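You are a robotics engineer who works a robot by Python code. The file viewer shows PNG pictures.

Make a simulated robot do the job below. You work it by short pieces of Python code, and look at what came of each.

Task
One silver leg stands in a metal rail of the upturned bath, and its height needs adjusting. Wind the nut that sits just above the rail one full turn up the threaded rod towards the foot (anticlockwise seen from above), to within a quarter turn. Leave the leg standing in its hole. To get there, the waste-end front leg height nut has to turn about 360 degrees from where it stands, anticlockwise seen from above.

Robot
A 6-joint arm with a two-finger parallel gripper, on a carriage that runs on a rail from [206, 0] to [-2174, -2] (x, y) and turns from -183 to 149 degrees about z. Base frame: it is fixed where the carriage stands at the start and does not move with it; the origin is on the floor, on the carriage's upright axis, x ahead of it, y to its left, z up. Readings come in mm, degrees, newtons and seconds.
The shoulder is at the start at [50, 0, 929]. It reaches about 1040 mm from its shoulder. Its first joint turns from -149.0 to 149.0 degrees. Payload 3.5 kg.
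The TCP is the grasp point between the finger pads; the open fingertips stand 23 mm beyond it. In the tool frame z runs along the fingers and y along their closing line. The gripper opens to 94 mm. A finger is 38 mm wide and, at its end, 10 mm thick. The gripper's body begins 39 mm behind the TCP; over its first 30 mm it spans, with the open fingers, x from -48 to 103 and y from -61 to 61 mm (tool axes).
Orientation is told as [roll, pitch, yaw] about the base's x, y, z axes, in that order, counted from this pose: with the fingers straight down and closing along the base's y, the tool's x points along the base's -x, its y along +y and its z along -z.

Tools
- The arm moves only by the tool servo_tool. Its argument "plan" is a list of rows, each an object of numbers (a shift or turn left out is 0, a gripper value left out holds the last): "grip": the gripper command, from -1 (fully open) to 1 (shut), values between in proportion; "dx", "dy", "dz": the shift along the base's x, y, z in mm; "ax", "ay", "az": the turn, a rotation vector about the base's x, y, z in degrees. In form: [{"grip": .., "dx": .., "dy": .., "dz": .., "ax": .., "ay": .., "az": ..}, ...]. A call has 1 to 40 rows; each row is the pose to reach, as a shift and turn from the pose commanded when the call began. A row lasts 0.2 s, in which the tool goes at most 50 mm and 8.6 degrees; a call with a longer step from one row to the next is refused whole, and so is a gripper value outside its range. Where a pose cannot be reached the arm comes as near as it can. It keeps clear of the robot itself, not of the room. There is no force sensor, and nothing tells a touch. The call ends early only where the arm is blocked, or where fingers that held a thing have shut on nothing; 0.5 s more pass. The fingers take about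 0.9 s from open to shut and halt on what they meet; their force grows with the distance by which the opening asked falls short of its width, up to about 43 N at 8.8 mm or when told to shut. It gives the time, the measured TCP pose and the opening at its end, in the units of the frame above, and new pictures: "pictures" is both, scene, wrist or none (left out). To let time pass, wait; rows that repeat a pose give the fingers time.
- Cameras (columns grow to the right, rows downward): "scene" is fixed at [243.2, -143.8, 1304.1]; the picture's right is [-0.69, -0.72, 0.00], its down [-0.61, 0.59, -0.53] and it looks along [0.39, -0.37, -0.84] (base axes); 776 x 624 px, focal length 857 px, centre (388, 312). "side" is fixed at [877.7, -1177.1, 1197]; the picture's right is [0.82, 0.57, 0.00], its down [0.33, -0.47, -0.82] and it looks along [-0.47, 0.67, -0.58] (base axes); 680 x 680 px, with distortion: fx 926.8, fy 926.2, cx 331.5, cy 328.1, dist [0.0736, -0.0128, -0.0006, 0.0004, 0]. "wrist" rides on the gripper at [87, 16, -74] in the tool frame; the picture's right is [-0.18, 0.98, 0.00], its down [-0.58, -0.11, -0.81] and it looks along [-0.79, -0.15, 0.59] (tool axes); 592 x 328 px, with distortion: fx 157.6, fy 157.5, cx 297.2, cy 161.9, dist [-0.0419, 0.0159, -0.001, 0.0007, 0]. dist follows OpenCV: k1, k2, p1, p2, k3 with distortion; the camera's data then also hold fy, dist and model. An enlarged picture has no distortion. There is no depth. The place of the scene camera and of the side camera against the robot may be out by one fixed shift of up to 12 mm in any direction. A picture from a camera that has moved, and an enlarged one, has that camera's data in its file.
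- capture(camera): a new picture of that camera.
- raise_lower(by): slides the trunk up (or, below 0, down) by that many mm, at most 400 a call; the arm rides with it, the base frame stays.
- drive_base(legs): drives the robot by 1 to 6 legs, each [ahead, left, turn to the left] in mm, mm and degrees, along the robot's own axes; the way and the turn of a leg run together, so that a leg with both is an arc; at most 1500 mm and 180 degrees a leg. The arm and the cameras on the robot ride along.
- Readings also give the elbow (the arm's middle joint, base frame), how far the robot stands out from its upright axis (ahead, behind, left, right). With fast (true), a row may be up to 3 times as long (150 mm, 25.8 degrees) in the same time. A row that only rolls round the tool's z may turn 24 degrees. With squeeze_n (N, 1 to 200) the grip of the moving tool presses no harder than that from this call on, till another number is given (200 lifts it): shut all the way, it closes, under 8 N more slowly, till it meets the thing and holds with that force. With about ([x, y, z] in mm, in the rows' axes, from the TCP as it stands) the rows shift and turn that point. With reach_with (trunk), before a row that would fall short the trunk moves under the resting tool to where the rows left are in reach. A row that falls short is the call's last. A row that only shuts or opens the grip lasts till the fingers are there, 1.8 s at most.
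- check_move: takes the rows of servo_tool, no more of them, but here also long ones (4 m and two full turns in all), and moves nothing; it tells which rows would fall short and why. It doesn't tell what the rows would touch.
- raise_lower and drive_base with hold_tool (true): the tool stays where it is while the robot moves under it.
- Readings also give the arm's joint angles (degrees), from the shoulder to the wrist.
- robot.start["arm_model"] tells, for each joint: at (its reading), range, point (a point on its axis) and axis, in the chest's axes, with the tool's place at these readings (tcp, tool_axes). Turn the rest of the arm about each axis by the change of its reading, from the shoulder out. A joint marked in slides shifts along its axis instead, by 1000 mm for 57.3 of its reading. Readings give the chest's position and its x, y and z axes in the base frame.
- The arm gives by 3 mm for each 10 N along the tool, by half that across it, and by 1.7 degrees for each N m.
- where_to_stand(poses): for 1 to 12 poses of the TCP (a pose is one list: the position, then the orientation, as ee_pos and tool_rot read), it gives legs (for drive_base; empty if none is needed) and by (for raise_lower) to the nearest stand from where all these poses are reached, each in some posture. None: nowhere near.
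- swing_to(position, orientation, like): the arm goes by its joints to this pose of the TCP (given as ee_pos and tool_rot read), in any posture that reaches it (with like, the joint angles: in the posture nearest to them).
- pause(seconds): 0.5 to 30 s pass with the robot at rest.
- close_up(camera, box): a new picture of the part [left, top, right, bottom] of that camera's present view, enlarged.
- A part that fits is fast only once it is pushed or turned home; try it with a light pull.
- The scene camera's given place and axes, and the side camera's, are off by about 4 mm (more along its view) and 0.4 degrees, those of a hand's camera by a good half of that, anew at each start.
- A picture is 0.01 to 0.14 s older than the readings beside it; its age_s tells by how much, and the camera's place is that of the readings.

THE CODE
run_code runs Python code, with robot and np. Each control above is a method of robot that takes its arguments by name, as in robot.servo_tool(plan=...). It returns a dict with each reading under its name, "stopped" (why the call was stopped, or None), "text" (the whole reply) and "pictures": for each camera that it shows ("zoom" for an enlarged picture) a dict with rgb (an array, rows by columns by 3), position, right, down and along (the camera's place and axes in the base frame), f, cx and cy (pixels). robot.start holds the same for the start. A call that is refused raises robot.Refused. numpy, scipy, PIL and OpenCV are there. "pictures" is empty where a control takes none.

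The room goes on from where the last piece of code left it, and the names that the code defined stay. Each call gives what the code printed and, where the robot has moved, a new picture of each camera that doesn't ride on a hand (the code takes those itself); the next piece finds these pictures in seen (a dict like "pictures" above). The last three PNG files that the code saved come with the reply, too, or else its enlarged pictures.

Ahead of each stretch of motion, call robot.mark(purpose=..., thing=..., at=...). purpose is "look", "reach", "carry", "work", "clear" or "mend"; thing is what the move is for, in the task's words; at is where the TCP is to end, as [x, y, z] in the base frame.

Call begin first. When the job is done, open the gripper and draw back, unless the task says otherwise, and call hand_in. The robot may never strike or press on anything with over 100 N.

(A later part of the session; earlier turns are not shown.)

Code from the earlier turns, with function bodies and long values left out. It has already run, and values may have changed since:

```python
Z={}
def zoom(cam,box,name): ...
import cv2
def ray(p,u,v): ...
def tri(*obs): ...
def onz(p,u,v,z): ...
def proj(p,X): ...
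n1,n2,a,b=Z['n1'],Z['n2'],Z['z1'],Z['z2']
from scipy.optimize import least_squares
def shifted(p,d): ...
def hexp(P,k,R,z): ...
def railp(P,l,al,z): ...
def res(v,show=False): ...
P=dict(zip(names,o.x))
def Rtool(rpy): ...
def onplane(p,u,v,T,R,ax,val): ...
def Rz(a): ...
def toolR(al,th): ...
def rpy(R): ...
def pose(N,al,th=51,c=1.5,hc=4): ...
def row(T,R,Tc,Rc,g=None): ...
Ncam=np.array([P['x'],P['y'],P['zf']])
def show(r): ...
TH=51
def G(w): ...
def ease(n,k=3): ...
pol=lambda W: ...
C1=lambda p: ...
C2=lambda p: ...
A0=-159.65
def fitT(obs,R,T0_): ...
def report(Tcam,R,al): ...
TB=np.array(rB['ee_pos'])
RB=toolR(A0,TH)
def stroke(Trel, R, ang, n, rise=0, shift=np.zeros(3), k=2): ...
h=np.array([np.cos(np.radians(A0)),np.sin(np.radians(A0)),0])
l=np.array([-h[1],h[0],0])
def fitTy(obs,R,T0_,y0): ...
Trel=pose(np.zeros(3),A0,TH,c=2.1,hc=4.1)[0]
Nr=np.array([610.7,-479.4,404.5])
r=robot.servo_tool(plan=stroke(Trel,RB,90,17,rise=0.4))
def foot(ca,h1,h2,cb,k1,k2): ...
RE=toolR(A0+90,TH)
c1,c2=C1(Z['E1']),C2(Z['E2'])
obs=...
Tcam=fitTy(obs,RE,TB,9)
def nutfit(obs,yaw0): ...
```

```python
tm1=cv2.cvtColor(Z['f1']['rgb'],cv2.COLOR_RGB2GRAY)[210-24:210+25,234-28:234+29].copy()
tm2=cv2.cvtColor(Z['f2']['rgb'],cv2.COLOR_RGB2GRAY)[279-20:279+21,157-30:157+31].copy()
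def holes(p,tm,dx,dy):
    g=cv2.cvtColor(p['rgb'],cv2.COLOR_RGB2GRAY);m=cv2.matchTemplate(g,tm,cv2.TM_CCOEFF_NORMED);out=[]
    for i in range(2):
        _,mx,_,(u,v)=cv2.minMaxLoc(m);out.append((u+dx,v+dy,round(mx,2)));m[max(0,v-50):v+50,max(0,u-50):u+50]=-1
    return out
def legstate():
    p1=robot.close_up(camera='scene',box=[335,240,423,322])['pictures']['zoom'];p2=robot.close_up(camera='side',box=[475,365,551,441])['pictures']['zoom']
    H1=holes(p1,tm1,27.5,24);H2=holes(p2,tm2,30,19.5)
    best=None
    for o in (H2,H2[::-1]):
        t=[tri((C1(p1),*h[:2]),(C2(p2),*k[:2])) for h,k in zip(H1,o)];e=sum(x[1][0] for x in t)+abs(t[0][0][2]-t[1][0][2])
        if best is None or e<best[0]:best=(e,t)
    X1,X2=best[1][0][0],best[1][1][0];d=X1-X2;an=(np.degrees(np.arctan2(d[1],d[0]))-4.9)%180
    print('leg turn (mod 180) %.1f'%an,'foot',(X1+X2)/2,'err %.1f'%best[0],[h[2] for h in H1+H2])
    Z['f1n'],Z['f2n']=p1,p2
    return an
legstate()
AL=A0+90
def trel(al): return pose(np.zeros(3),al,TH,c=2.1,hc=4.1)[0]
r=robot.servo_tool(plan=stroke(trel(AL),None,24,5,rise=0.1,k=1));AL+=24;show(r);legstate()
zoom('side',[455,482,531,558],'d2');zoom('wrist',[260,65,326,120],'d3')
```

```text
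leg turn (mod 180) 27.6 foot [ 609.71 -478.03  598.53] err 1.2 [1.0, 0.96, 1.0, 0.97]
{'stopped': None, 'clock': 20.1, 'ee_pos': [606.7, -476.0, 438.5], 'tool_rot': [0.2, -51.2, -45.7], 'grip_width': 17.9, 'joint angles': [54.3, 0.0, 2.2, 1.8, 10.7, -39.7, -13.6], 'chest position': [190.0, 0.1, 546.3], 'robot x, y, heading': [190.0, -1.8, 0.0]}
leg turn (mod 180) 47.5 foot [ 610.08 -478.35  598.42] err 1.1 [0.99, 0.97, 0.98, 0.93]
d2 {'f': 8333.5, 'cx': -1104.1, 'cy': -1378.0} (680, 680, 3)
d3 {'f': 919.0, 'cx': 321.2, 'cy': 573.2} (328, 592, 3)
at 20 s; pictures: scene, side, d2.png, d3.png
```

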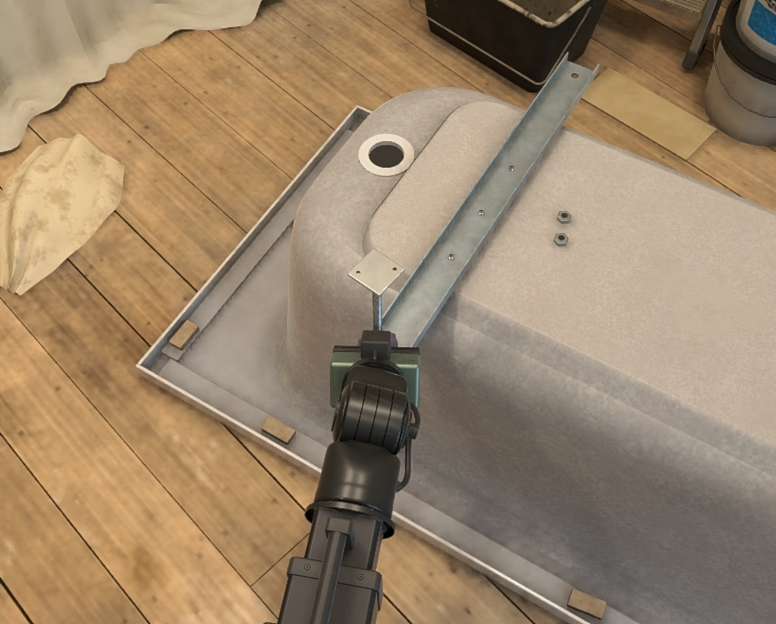

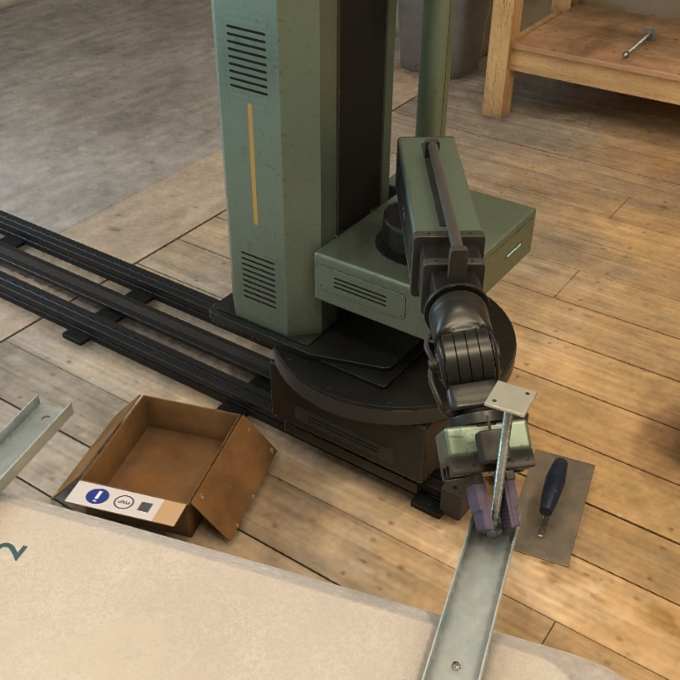

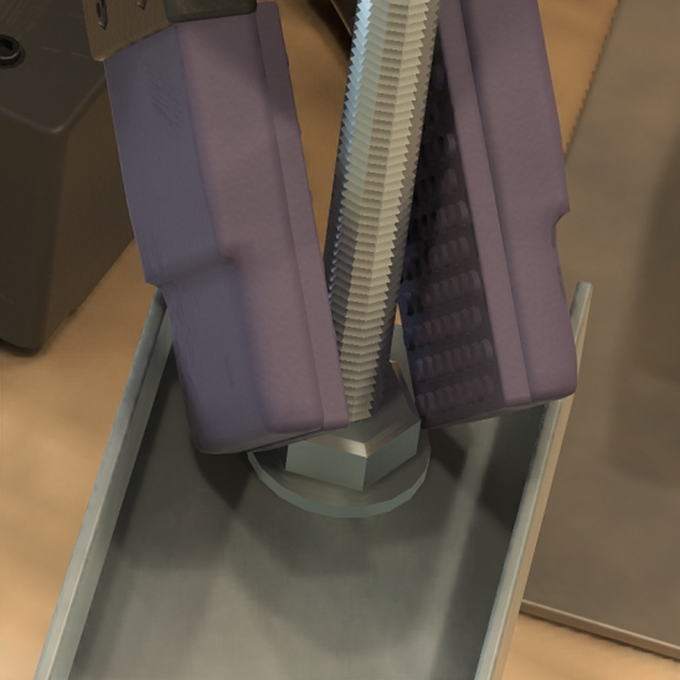

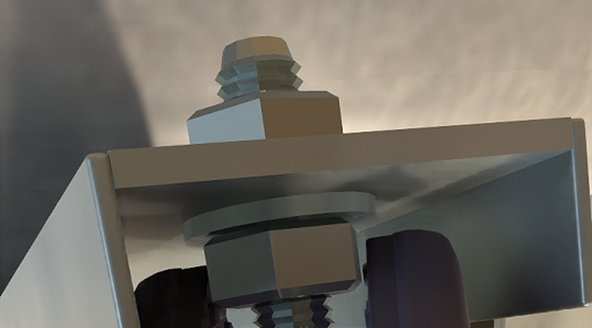

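```python
robot.mark(purpose='work',thing='waste-end front leg height nut',at=[float(x) for x in Nr+Rz(180)@Trel+[0,0,1.5]])
r=robot.raise_lower(by=1.5);show(r);legstate()
zoom('wrist',[260,65,326,120],'d1')
r=robot.servo_tool(plan=stroke(trel(AL),None,24,5,rise=0.1,k=1));AL+=24;show(r);legstate()
zoom('side',[455,482,531,558],'d2');zoom('wrist',[260,65,326,120],'d3')
```

```text
{'stopped': None, 'clock': 20.5, 'ee_pos': [606.9, -476.1, 438.7], 'tool_rot': [0.1, -50.9, -45.8], 'grip_width': 17.9, 'joint angles': [54.3, 0.0, 2.2, 1.8, 10.5, -39.9, -13.5], 'chest position': [190.2, -0.8, 547.5], 'robot x, y, heading': [190.0, -1.8, 0.0]}
leg turn (mod 180) 47.7 foot [ 610.74 -478.78  598.59] err 1.1 [0.98, 0.97, 0.97, 0.93]
d1 {'f': 919.0, 'cx': 321.2, 'cy': 573.2} (328, 592, 3)
{'stopped': None, 'clock': 21.8, 'ee_pos': [608.2, -477.8, 440.0], 'tool_rot': [0.3, -51.2, -22.0], 'grip_width': 17.5, 'joint angles': [60.4, 0.0, 2.8, 2.4, 37.9, -52.5, -51.8], 'chest position': [190.2, -0.8, 547.6], 'robot x, y, heading': [190.0, -1.8, 0.0]}
leg turn (mod 180) 50.4 foot [ 611.44 -477.94  598.58] err 1.2 [0.98, 0.98, 0.98, 0.94]
d2 {'f': 8333.5, 'cx': -1104.1, 'cy': -1378.0} (680, 680, 3)
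d3 {'f': 919.0, 'cx': 321.2, 'cy': 573.2} (328, 592, 3)
at 22 s; pictures: scene, side, d1.png, d2.png, d3.png
```

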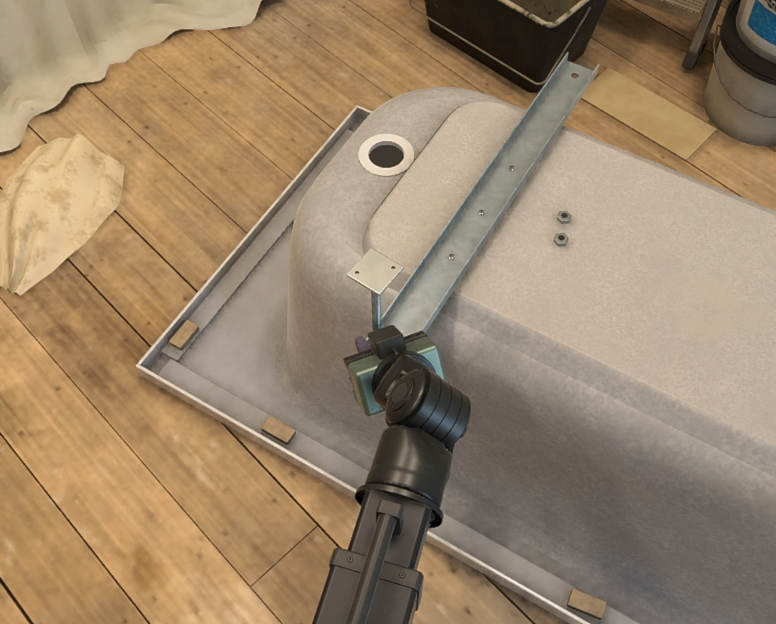

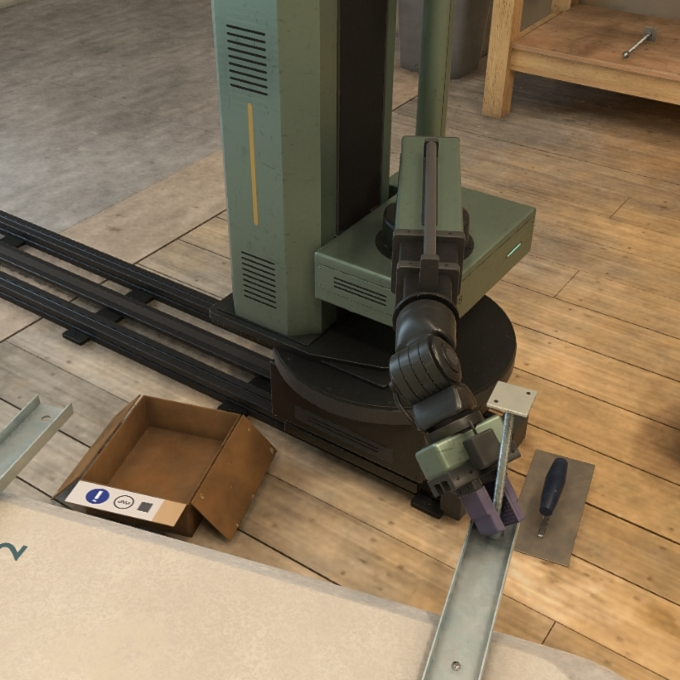

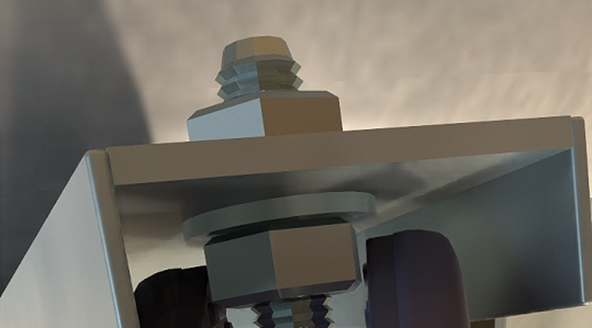

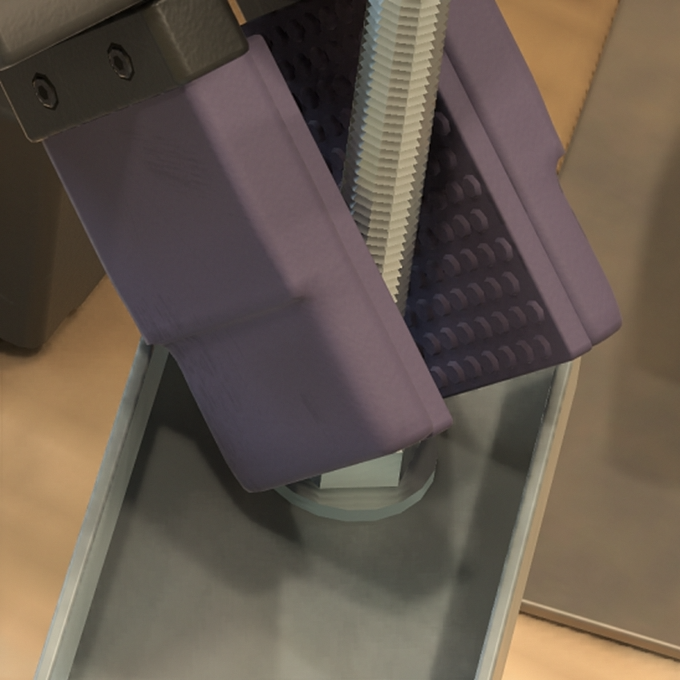

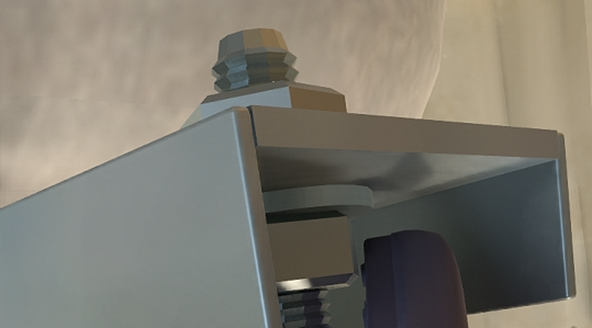

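```python
Z['G2']=Z['d2']
zoom('scene',[335,315,423,397],'d1');zoom('side',[465,500,525,560],'d2')
for al in (AL,):
    T,R=pose(Ncam,al,TH,2.1,4.1)
    print(proj(C2(Z['G2']),[T+R@np.array(p) for p in [(-18.5,-9.75,22.5),(-18.5,9.75,22.5),(-18.2,-9.75,-28.5)]]))
    print(proj(C1(Z['d1']),[T+R@np.array(p) for p in [(-18.5,9.75,22.5)]]))
```

```text
d1 {'f': 6523.2, 'cx': 456.5, 'cy': -22.8} (624, 776, 3)
d2 {'f': 10564.3, 'cx': -1512.9, 'cy': -1950.5} (680, 680, 3)
[[446.22 427.25]
 [565.65 360.84]
 [253.05  42.61]]
[[261.1  166.12]]
at 22 s; pictures: d1.png, d2.png
```

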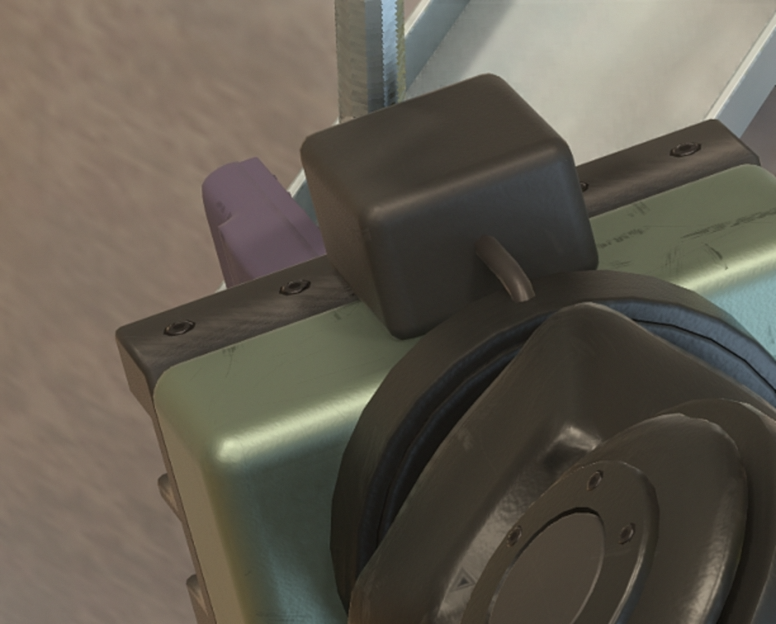

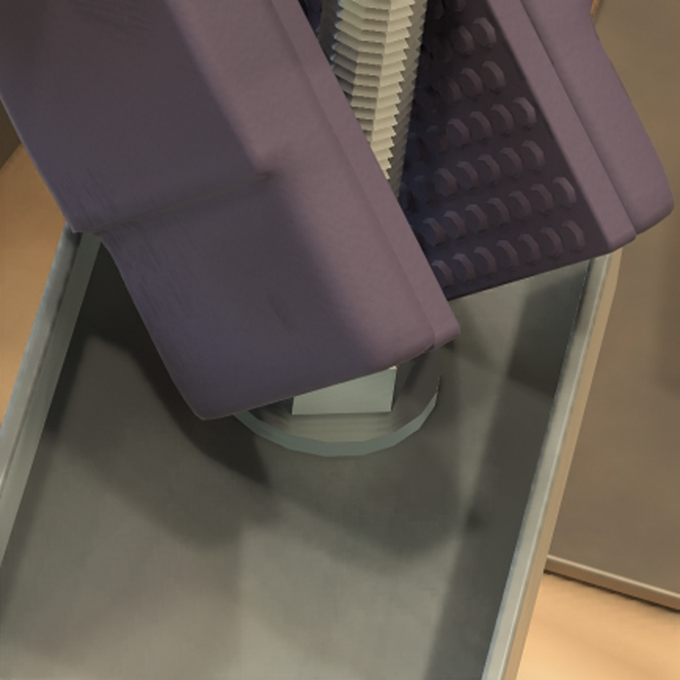

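```python
RE=toolR(AL,TH);c1,c2=C1(Z['d1']),C2(Z['G2'])
obs=[(c1,(-18.5,1,22.5),(257,158)),(c2,(-18.5,-1,22.5),(452,425)),(c2,(-18.5,1,22.5),(571,358)),(c2,(-18.2,-1,-28.5),(260,35))]
Tcam=fitTy(obs,RE,TB,9);print(Tcam);report(Tcam,RE,AL)
r=robot.servo_tool(plan=stroke(trel(AL),None,42,8,rise=0.2,k=1));AL+=42;show(r);legstate()
zoom('scene',[335,315,423,397],'d1');zoom('side',[455,482,531,558],'d2');zoom('wrist',[245,80,345,140],'d3')
```

```text
half gap 9.69 res [ 1.46  0.34  0.93 -2.02  0.73 -1.07 -0.5   2.95]
[ 608.03 -477.08  435.52]
c 2.84 lat 0.17 hc 5.38
{'stopped': None, 'clock': 23.7, 'ee_pos': [607.7, -479.3, 439.8], 'tool_rot': [0.2, -51.0, 20.1], 'grip_width': 17.5, 'joint angles': [65.3, 0.0, 5.3, 4.9, 50.9, -86.6, -87.2], 'chest position': [190.5, -0.0, 549.2], 'robot x, y, heading': [190.0, -1.8, 0.0]}
leg turn (mod 180) 51.6 foot [ 611.14 -477.37  598.64] err 1.2 [0.98, 0.97, 0.98, 0.92]
d1 {'f': 6523.2, 'cx': 456.5, 'cy': -22.8} (624, 776, 3)
d2 {'f': 8333.5, 'cx': -1104.1, 'cy': -1378.0} (680, 680, 3)
d3 {'f': 846.0, 'cx': 308.4, 'cy': 445.8} (328, 592, 3)
at 24 s; pictures: scene, side, d1.png, d2.png, d3.png
```

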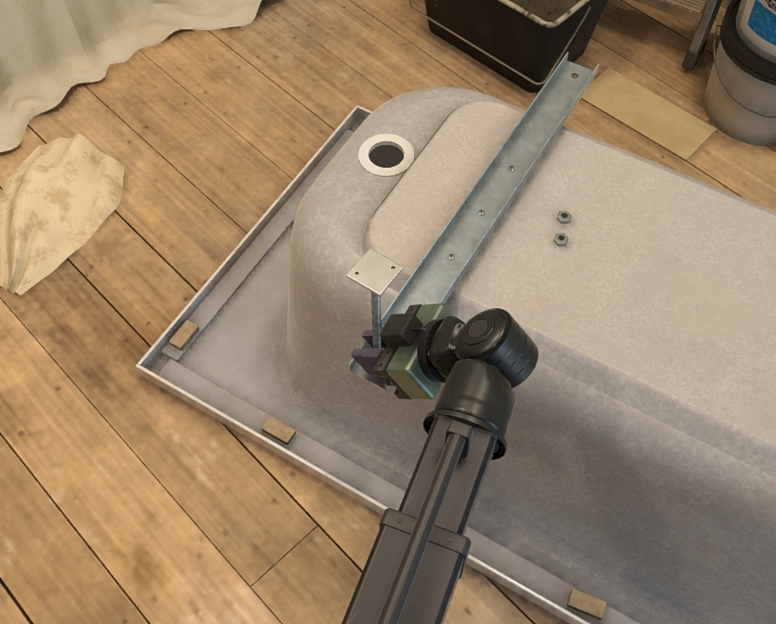

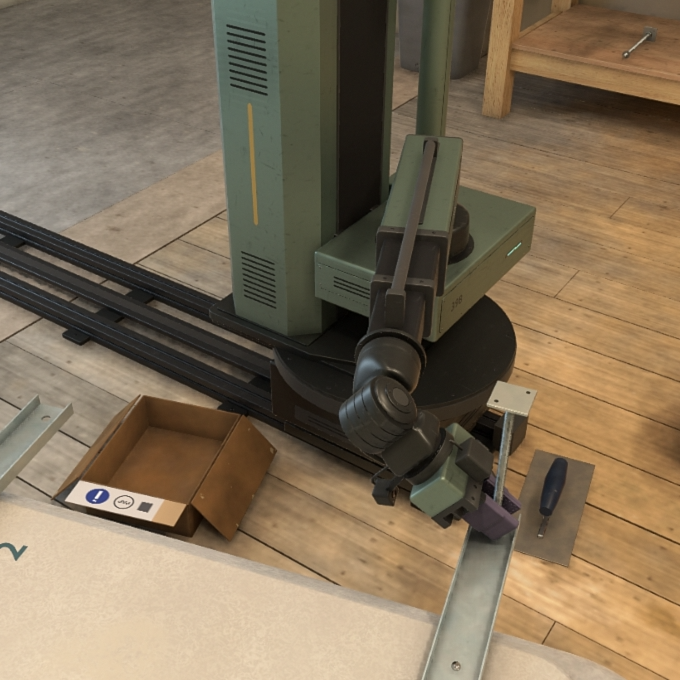

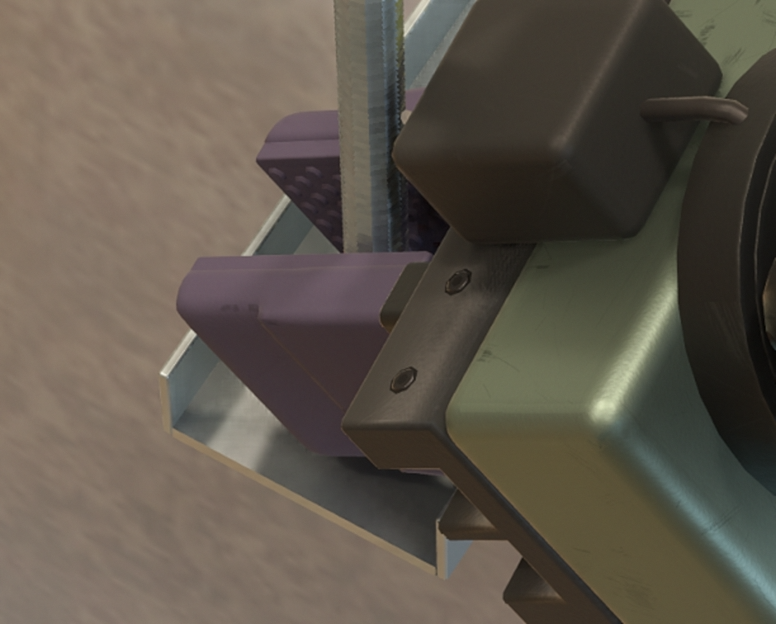

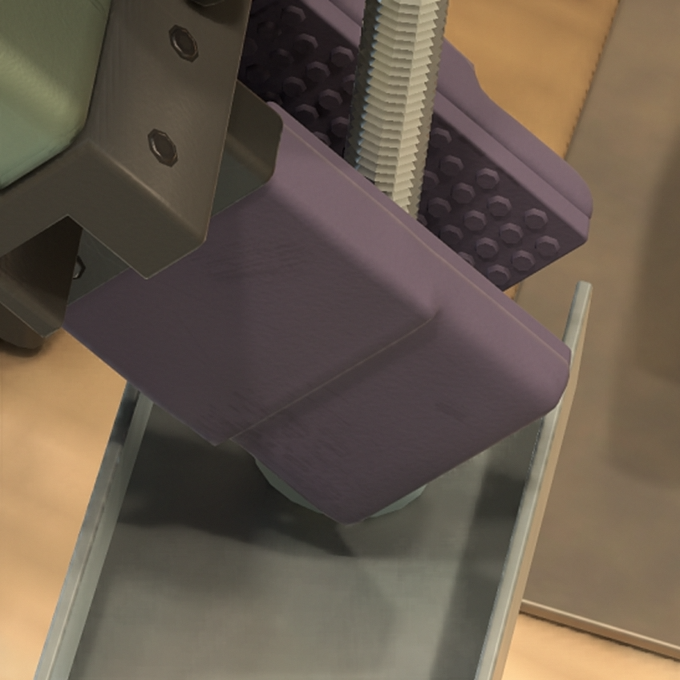

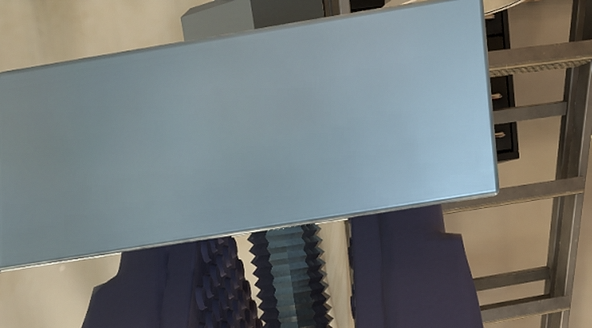

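```python
RE=toolR(AL,TH);c1,c2=C1(Z['d1']),C2(Z['d2'])
obs=[(c1,(-18.5,1,22.5),(196,256)),(c1,(-18.5,-1,22.5),(256,161)),(c1,(-18.2,1,-28.5),(429,251)),(c2,(-18.5,-1,22.5),(571,348)),(c2,(-18.5,1,22.5),(587,240)),(c2,(-18.2,-1,-28.5),(274,100))]
Tcam=fitTy(obs,RE,TB,9);print(Tcam);report(Tcam,RE,AL)
robot.mark(purpose='reach',thing='waste-end front leg height nut',at=[float(x) for x in Nr+Trel])
r=robot.servo_tool(plan=[dict(grip=G(28))]);show(r)
r=robot.raise_lower(by=15);show(r);legstate()
zoom('scene',[335,315,423,397],'d1');zoom('side',[455,482,531,558],'d2')
```

```text
half gap 9.41 res [ 3.01  0.89 -1.89  0.75  3.12 -0.1   3.49 -0.67  1.18 -2.3  -1.01  2.56]
[ 607.86 -479.01  436.07]
c 2.92 lat 0.44 hc 5.94
{'stopped': None, 'clock': 24.4, 'ee_pos': [605.5, -478.9, 441.7], 'tool_rot': [0.0, -51.2, 20.3], 'grip_width': 28.7, 'joint angles': [65.5, 0.0, 5.3, 4.9, 51.1, -86.7, -87.3], 'chest position': [190.2, 0.3, 549.4], 'robot x, y, heading': [189.9, -1.8, 0.0]}
{'stopped': None, 'clock': 25.2, 'ee_pos': [606.4, -480.3, 456.1], 'tool_rot': [0.0, -51.1, 20.2], 'grip_width': 28.7, 'joint angles': [65.5, 0.0, 5.3, 4.9, 50.9, -86.7, -87.3], 'chest position': [190.0, -0.7, 562.3], 'robot x, y, heading': [190.0, -1.8, 0.0]}
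leg turn (mod 180) 51.6 foot [ 611.27 -477.06  598.13] err 1.3 [0.98, 0.98, 0.98, 0.94]
d1 {'f': 6523.2, 'cx': 456.5, 'cy': -22.8} (624, 776, 3)
d2 {'f': 8333.5, 'cx': -1104.1, 'cy': -1378.0} (680, 680, 3)
at 25 s; pictures: scene, side, d1.png, d2.png
```

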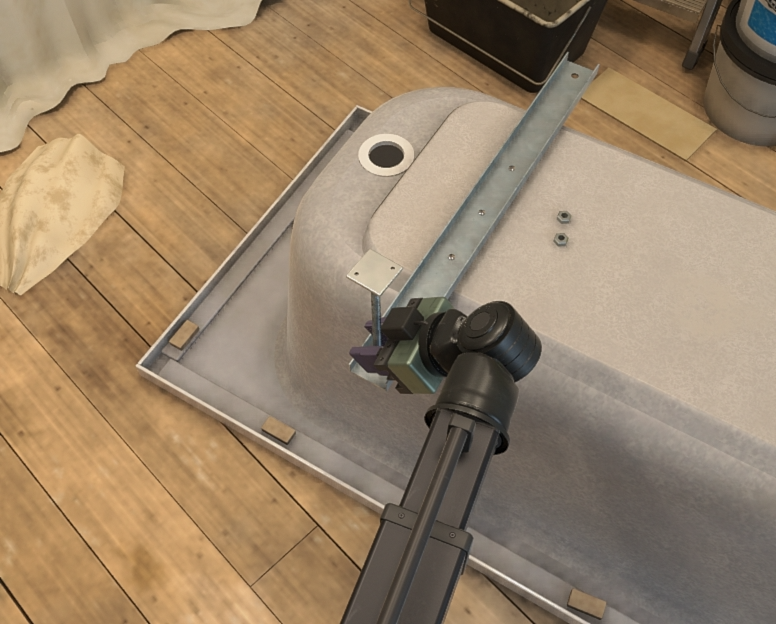

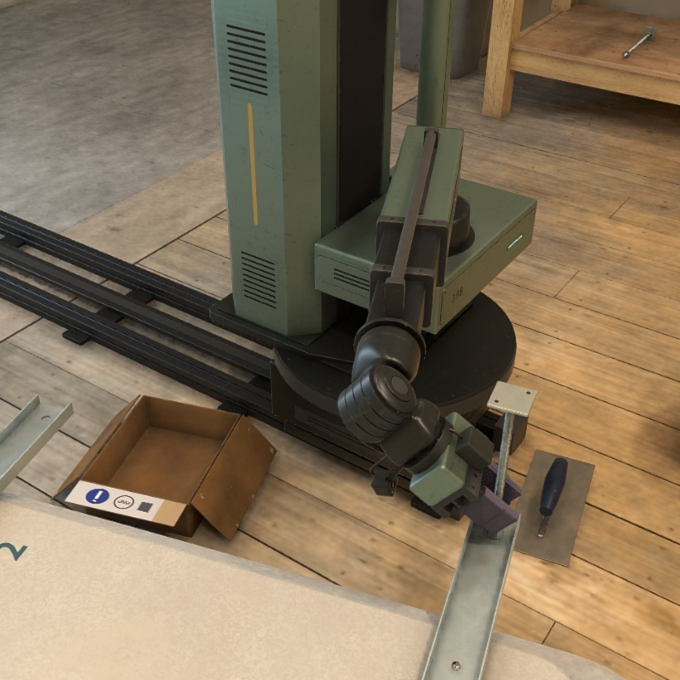

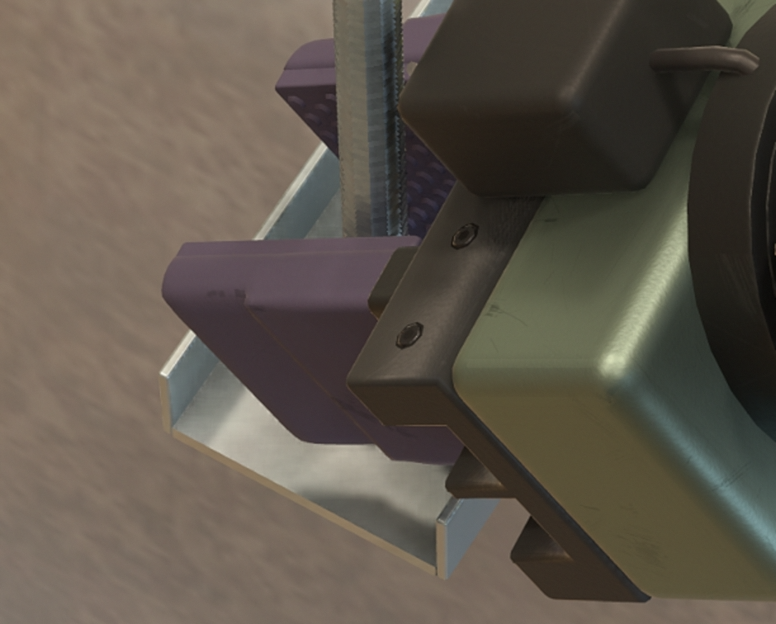

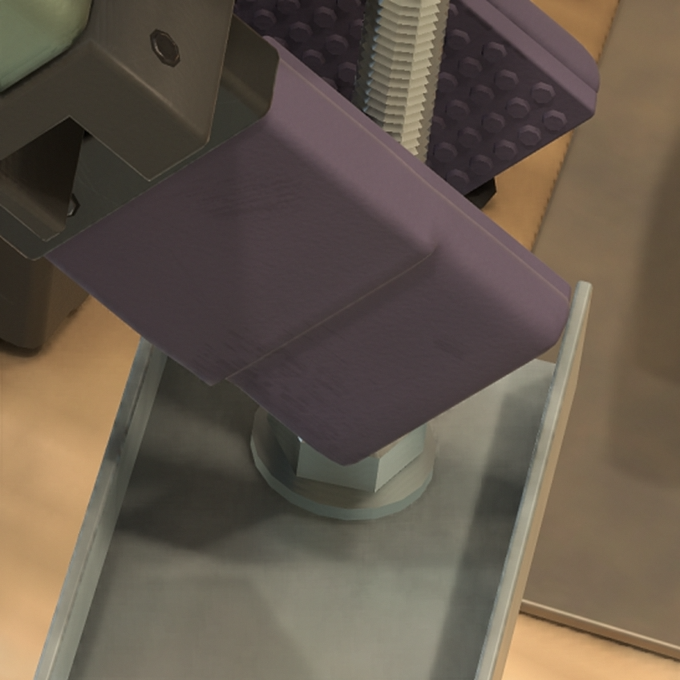

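```python
c1,c2=C1(Z['d1']),C2(Z['d2'])
obs=[(c1,(-18.5,1,22.5),(183,242)),(c1,(-18.5,-1,22.5),(275,89)),(c1,(-18.2,1,-28.5),(418,236)),(c2,(-18.5,-1,22.5),(571,287)),(c2,(-18.5,1,22.5),(594,114)),(c2,(-18.2,-1,-28.5),(270,36))]
Tcam=fitTy(obs,RE,TB,14);print(Tcam);dd=report(Tcam,RE,AL)
assert dd[2]>19
r=robot.servo_tool(plan=stroke(trel(AL),None,-180,24,k=2));AL-=180;show(r);legstate()
assert not r['stopped']
r=robot.raise_lower(by=float(3.8-dd[2]));show(r)
zoom('scene',[325,310,413,392],'d1');zoom('side',[462,478,548,564],'d2');zoom('wrist',[245,85,345,145],'d3')
```

```text
half gap 15.01 res [ 1.82  0.78 -1.14  0.6   3.38  0.15  2.96 -0.65  1.88 -1.67 -1.28  1.92]
[ 606.32 -478.8   451.31]
c 1.54 lat 1.17 hc 21.18
{'stopped': None, 'clock': 31.0, 'ee_pos': [612.2, -477.6, 456.0], 'tool_rot': [0.2, -51.1, -159.7], 'grip_width': 28.7, 'joint angles': [40.9, 0.0, 7.6, 7.2, -47.4, -111.9, 109.1], 'chest position': [190.0, -0.7, 562.4], 'robot x, y, heading': [190.0, -1.8, 0.0]}
leg turn (mod 180) 51.7 foot [ 611.24 -477.02  598.08] err 1.4 [0.95, 0.89, 0.98, 0.96]
{'stopped': None, 'clock': 31.8, 'ee_pos': [612.5, -477.1, 438.0], 'tool_rot': [0.2, -51.2, -159.8], 'grip_width': 28.7, 'joint angles': [40.9, 0.0, 7.6, 7.2, -47.5, -111.9, 109.1], 'chest position': [190.1, 0.4, 544.5], 'robot x, y, heading': [190.0, -1.8, 0.0]}
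d1 {'f': 6523.2, 'cx': 532.6, 'cy': 15.2} (624, 776, 3)
d2 {'f': 7366.4, 'cx': -1030.9, 'cy': -1185.8} (680, 680, 3)
d3 {'f': 849.2, 'cx': 308.4, 'cy': 419.4} (328, 592, 3)
at 32 s; pictures: scene, side, d1.png, d2.png, d3.png
```

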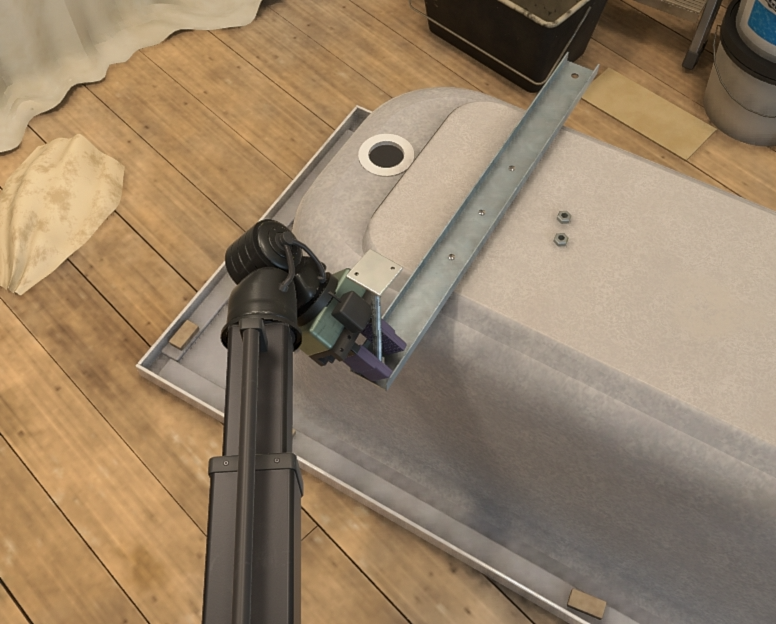

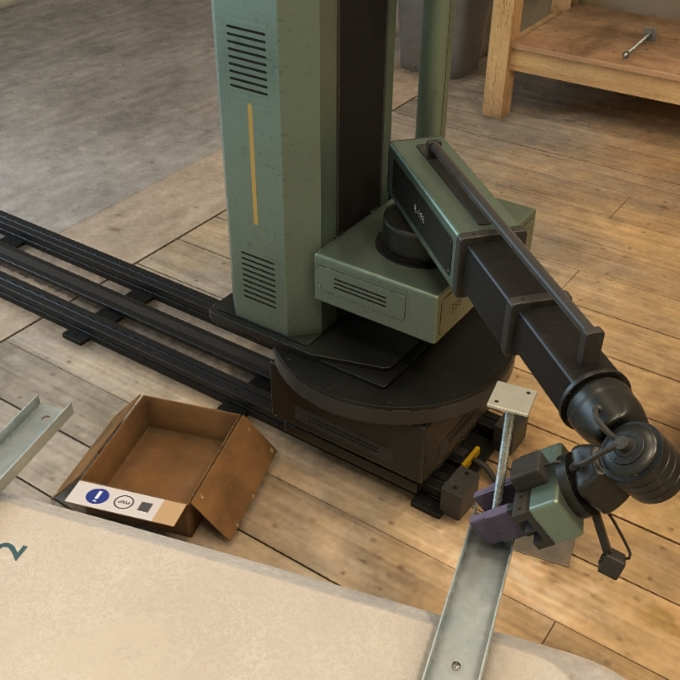

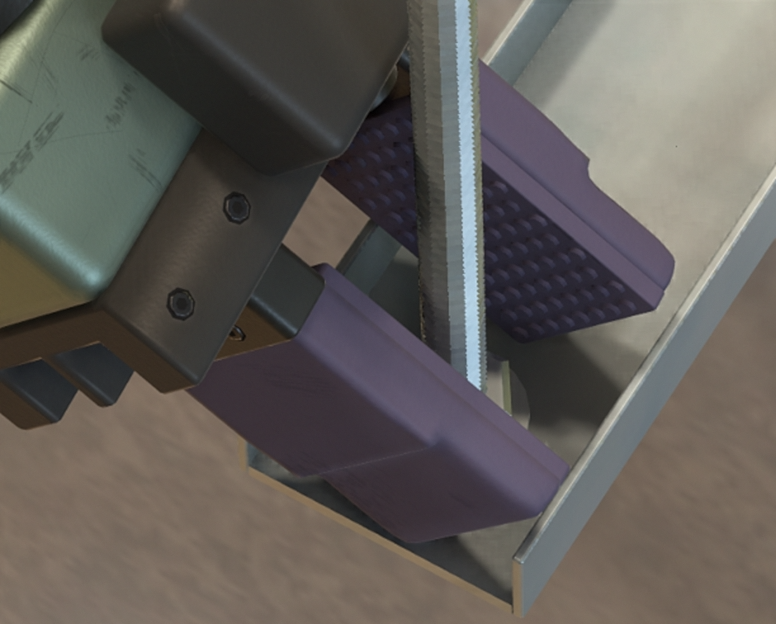

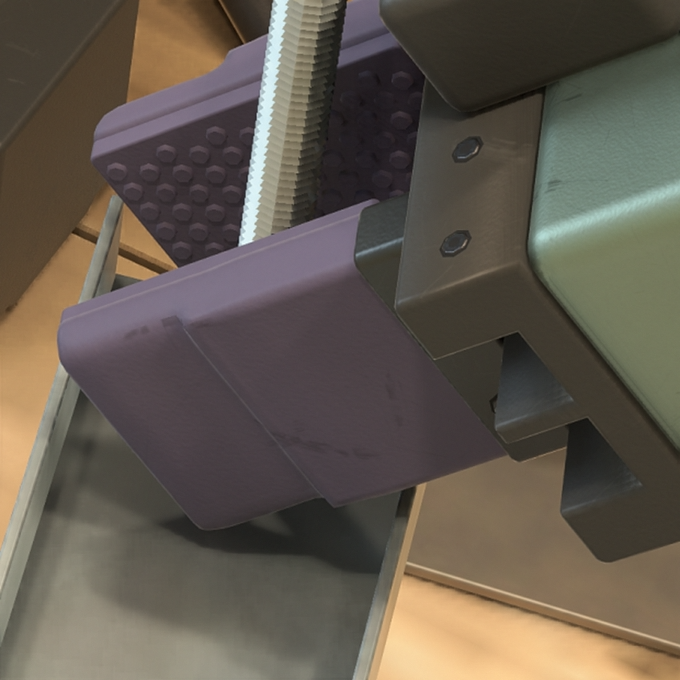

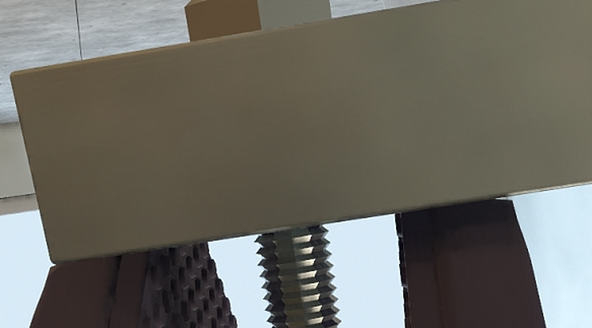

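```python
c1,c2=C1(Z['d1']),C2(Z['d2']);RE=toolR(AL,TH)
obs=[(c1,(-18.5,1,22.5),(655,309)),(c1,(18.5,1,22.5),(521,342)),(c1,(-18.5,-1,22.5),(569,467)),(c1,(-18.2,-1,-28.5),(326,262)),
     (c2,(-18.5,-1,22.5),(91,160)),(c2,(-18.5,1,22.5),(63,310)),(c2,(-18.2,1,-28.5),(375,198))]
Tcam=fitTy(obs,RE,TB,14);print(Tcam);dd=report(Tcam,RE,AL)
```

```text
half gap 15.22 res [ 0.29 -0.04 -1.9   1.74  0.87 -0.58  3.15 -0.2   0.59 -3.16  0.43  0.28
  1.38  2.47]
[ 612.72 -476.95  433.5 ]
c 3.65 lat -0.68 hc 3.37
at 32 s; pictures: none, as the robot has not moved
```

```python
d=-1.5*h+0.6*l;rw=dict(dx=float(d[0]),dy=float(d[1]))
r=robot.servo_tool(plan=[dict(rw,grip=G(24)),dict(rw,grip=1)]);show(r)
assert 16.5<r['grip_width']<18.6
robot.mark(purpose='work',thing='waste-end front leg height nut',at=[float(x) for x in Nr+Rz(180)@Trel+[0,0,2.5]])
r=robot.raise_lower(by=1.7);show(r);L0=legstate()
r=robot.servo_tool(plan=stroke(trel(AL),None,90,16,rise=0.8));AL+=90;show(r);L1=legstate()
zoom('wrist',[260,65,326,120],'d3');zoom('side',[455,482,531,558],'d2')
if abs(L1-L0)<12 and not r['stopped'] and 16.5<r['grip_width']<18.6:
    r=robot.servo_tool(plan=stroke(trel(AL),None,90,16,rise=0.8));AL+=90;show(r);L2=legstate()
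    zoom('scene',[335,315,423,397],'d1');zoom('side',[455,482,531,558],'d2')
```

```text
{'stopped': None, 'clock': 32.5, 'ee_pos': [612.4, -477.2, 437.7], 'tool_rot': [0.2, -51.5, -159.8], 'grip_width': 17.8, 'joint angles': [40.8, 0.0, 7.6, 7.3, -47.6, -112.0, 109.1], 'chest position': [190.0, 0.4, 544.8], 'robot x, y, heading': [189.9, -1.8, 0.0]}
{'stopped': None, 'clock': 33.0, 'ee_pos': [612.3, -477.1, 438.2], 'tool_rot': [0.4, -51.4, -159.8], 'grip_width': 17.5, 'joint angles': [40.8, 0.0, 7.6, 7.2, -47.6, -111.9, 109.1], 'chest position': [189.3, -0.4, 546.4], 'robot x, y, heading': [190.0, -1.8, 0.0]}
leg turn (mod 180) 51.7 foot [ 612.15 -476.71  598.6 ] err 1.4 [0.95, 0.87, 0.98, 0.93]
{'stopped': None, 'clock': 36.5, 'ee_pos': [608.3, -476.7, 438.1], 'tool_rot': [0.1, -51.1, -69.9], 'grip_width': 17.6, 'joint angles': [47.4, 0.0, 2.3, 2.0, -25.4, -43.8, 33.5], 'chest position': [191.5, -0.7, 547.5], 'robot x, y, heading': [190.0, -1.8, 0.0]}
leg turn (mod 180) 55.4 foot [ 610.65 -476.34  598.62] err 1.4 [0.99, 0.97, 0.98, 0.94]
d3 {'f': 919.0, 'cx': 321.2, 'cy': 573.2} (328, 592, 3)
d2 {'f': 8333.5, 'cx': -1104.1, 'cy': -1378.0} (680, 680, 3)
{'stopped': None, 'clock': 40.1, 'ee_pos': [607.2, -479.8, 439.7], 'tool_rot': [0.1, -51.4, 20.3], 'grip_width': 17.7, 'joint angles': [65.4, 0.0, 5.2, 5.0, 51.3, -86.7, -87.3], 'chest position': [191.2, -0.5, 547.6], 'robot x, y, heading': [189.9, -1.8, 0.0]}
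leg turn (mod 180) 80.1 foot [ 609.17 -477.16  598.56] err 1.3 [0.98, 0.97, 0.97, 0.93]
d1 {'f': 6523.2, 'cx': 456.5, 'cy': -22.8} (624, 776, 3)
d2 {'f': 8333.5, 'cx': -1104.1, 'cy': -1378.0} (680, 680, 3)
at 40 s; pictures: scene, side, d3.png, d1.png, d2.png
```

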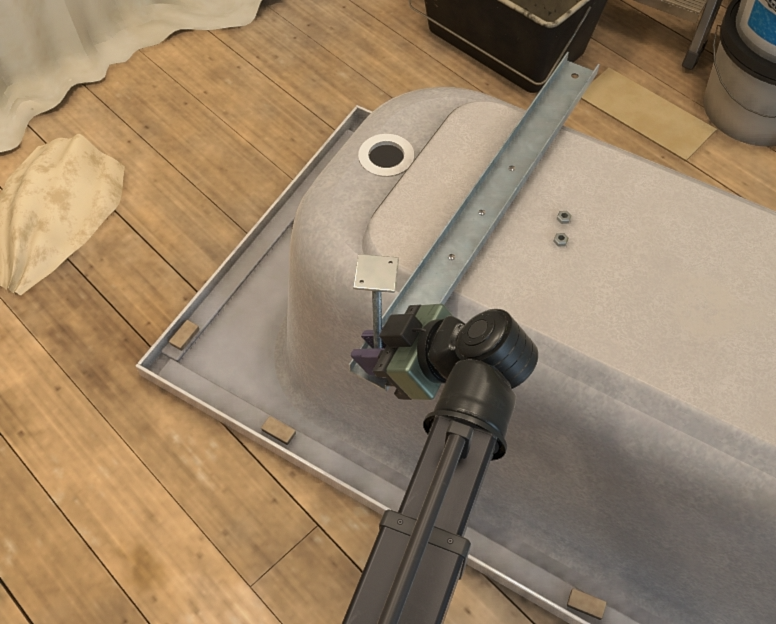

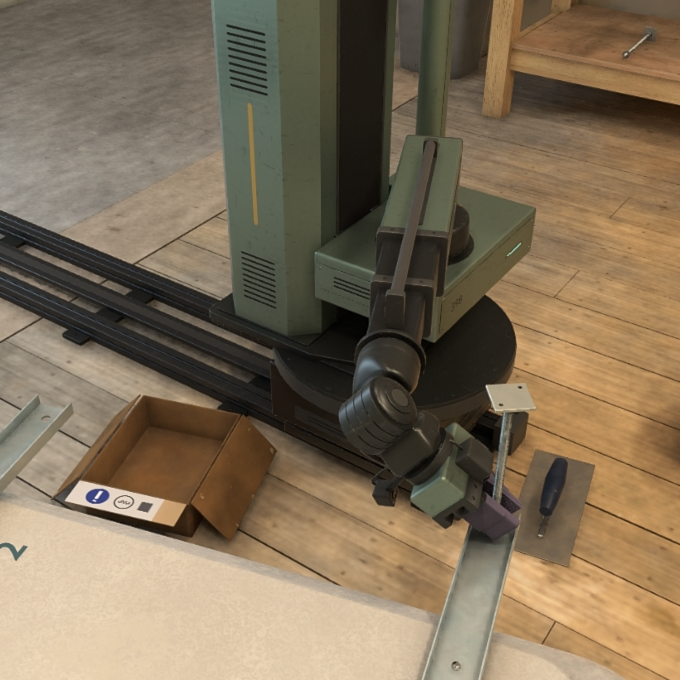

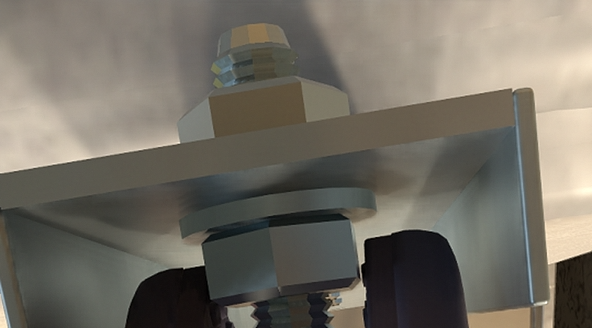

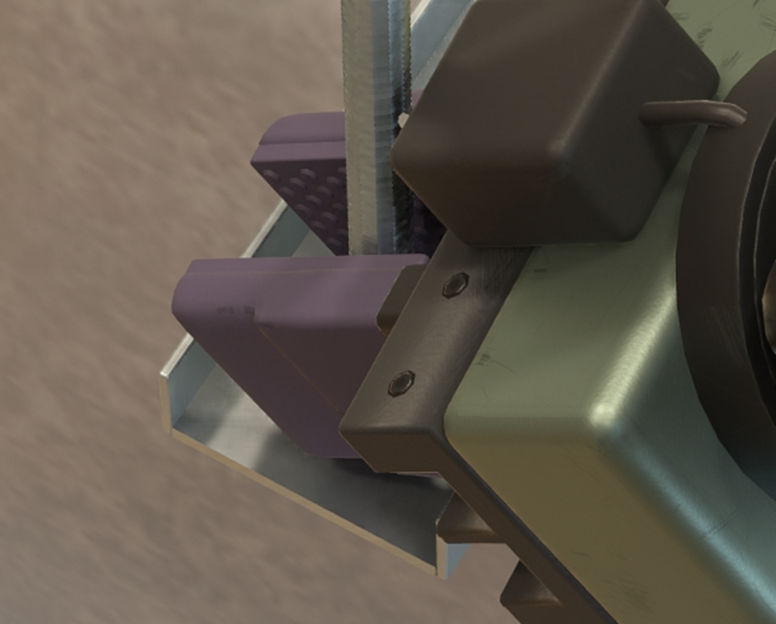

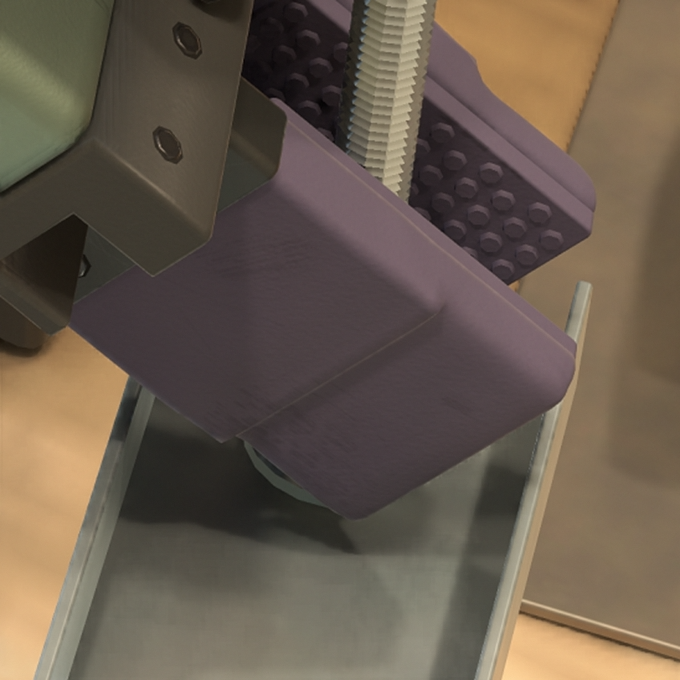

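```python
RE=toolR(AL,51.3);c1,c2=C1(Z['d1']),C2(Z['d2'])
obs=[(c1,(-18.5,1,22.5),(191,259)),(c1,(-18.5,-1,22.5),(251,162)),(c1,(-18.2,1,-28.5),(425,253)),(c2,(-18.5,-1,22.5),(577,344)),(c2,(-18.5,1,22.5),(591,235)),(c2,(-18.2,-1,-28.5),(279,97))]
Tcam=fitTy(obs,RE,TB,9);print(Tcam);report(Tcam,RE,AL)
def rodxy(c1,uv1,c2,uv2):
    A=[];B=[]
    for c,uv in ((c1,uv1),(c2,uv2)):
        o,d=ray(c,*uv);n=np.array([-d[1],d[0]]);A.append(n);B.append(n@o[:2])
    return np.linalg.solve(A,B)
print('rod',rodxy(c1,(381,240),c2,(381,150))-Ncam[:2],'at start',rodxy(C1(n1),(411,200),C2(n2),(342,200))-Ncam[:2])
zoom('side',[470,430,530,490],'e1');zoom('wrist',[255,100,345,190],'e2')
```

```text
half gap 9.47 res [ 2.58 -0.4  -1.91  0.82  2.6   0.8   2.7  -0.79  2.39 -1.99 -2.22  2.45]
[ 608.14 -478.17  436.14]
c 3.62 lat 1.12 hc 6.04
rod [-0.28  0.08] at start [0.21 0.15]
e1 {'f': 10535.0, 'cx': -1567.5, 'cy': -1155.1} (680, 680, 3)
e2 {'f': 570.0, 'cx': 285.9, 'cy': 225.9} (328, 592, 3)
at 40 s; pictures: e1.png, e2.png
```

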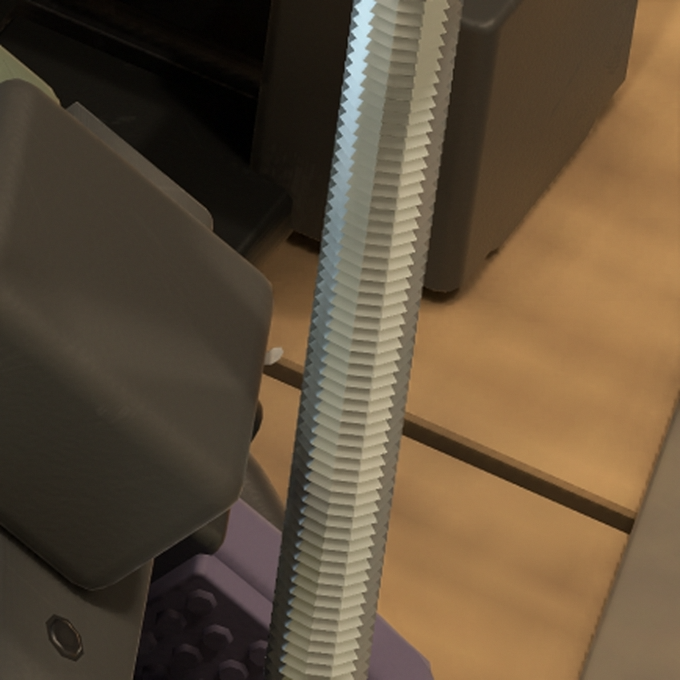

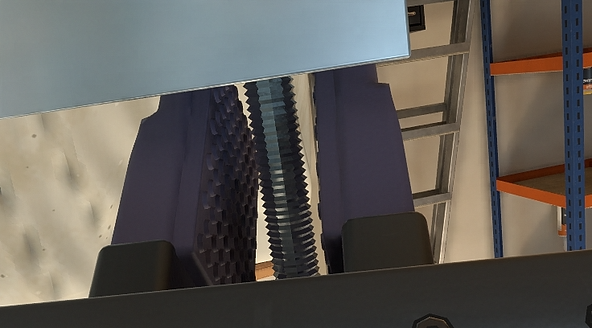

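```python
def trel(al,c=3.8): return pose(np.zeros(3),al,TH,c=c,hc=4.1)[0]
robot.mark(purpose='mend',thing='leg that turned with the nut',at=[float(x) for x in Nr+trel(-70)+[0,0,1]])
r=robot.raise_lower(by=-0.9);show(r);legstate()
r=robot.servo_tool(plan=stroke(trel(AL),None,-30,6,k=1));AL-=30;show(r);L3=legstate()
zoom('scene',[335,315,423,397],'d1');zoom('side',[455,482,531,558],'d2');zoom('wrist',[260,65,326,120],'d3')
```

```text
{'stopped': None, 'clock': 40.6, 'ee_pos': [609.2, -478.7, 438.6], 'tool_rot': [0.1, -51.5, 20.2], 'grip_width': 17.7, 'joint angles': [65.4, 0.0, 5.3, 5.0, 51.4, -86.6, -87.3], 'chest position': [190.2, 0.8, 546.3], 'robot x, y, heading': [190.0, -1.8, 0.0]}
leg turn (mod 180) 80.1 foot [ 608.71 -477.91  597.83] err 1.3 [0.98, 0.96, 0.97, 0.93]
{'stopped': None, 'clock': 42.1, 'ee_pos': [609.3, -478.5, 438.4], 'tool_rot': [0.1, -51.4, -9.3], 'grip_width': 17.6, 'joint angles': [62.9, 0.0, 3.4, 3.1, 45.3, -62.3, -65.2], 'chest position': [190.2, 0.8, 546.3], 'robot x, y, heading': [190.0, -1.8, 0.0]}
leg turn (mod 180) 53.6 foot [ 608.88 -477.89  597.57] err 1.1 [0.98, 0.97, 0.98, 0.95]
d1 {'f': 6523.2, 'cx': 456.5, 'cy': -22.8} (624, 776, 3)
d2 {'f': 8333.5, 'cx': -1104.1, 'cy': -1378.0} (680, 680, 3)
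d3 {'f': 919.0, 'cx': 321.2, 'cy': 573.2} (328, 592, 3)
at 42 s; pictures: scene, side, d1.png, d2.png, d3.png
```

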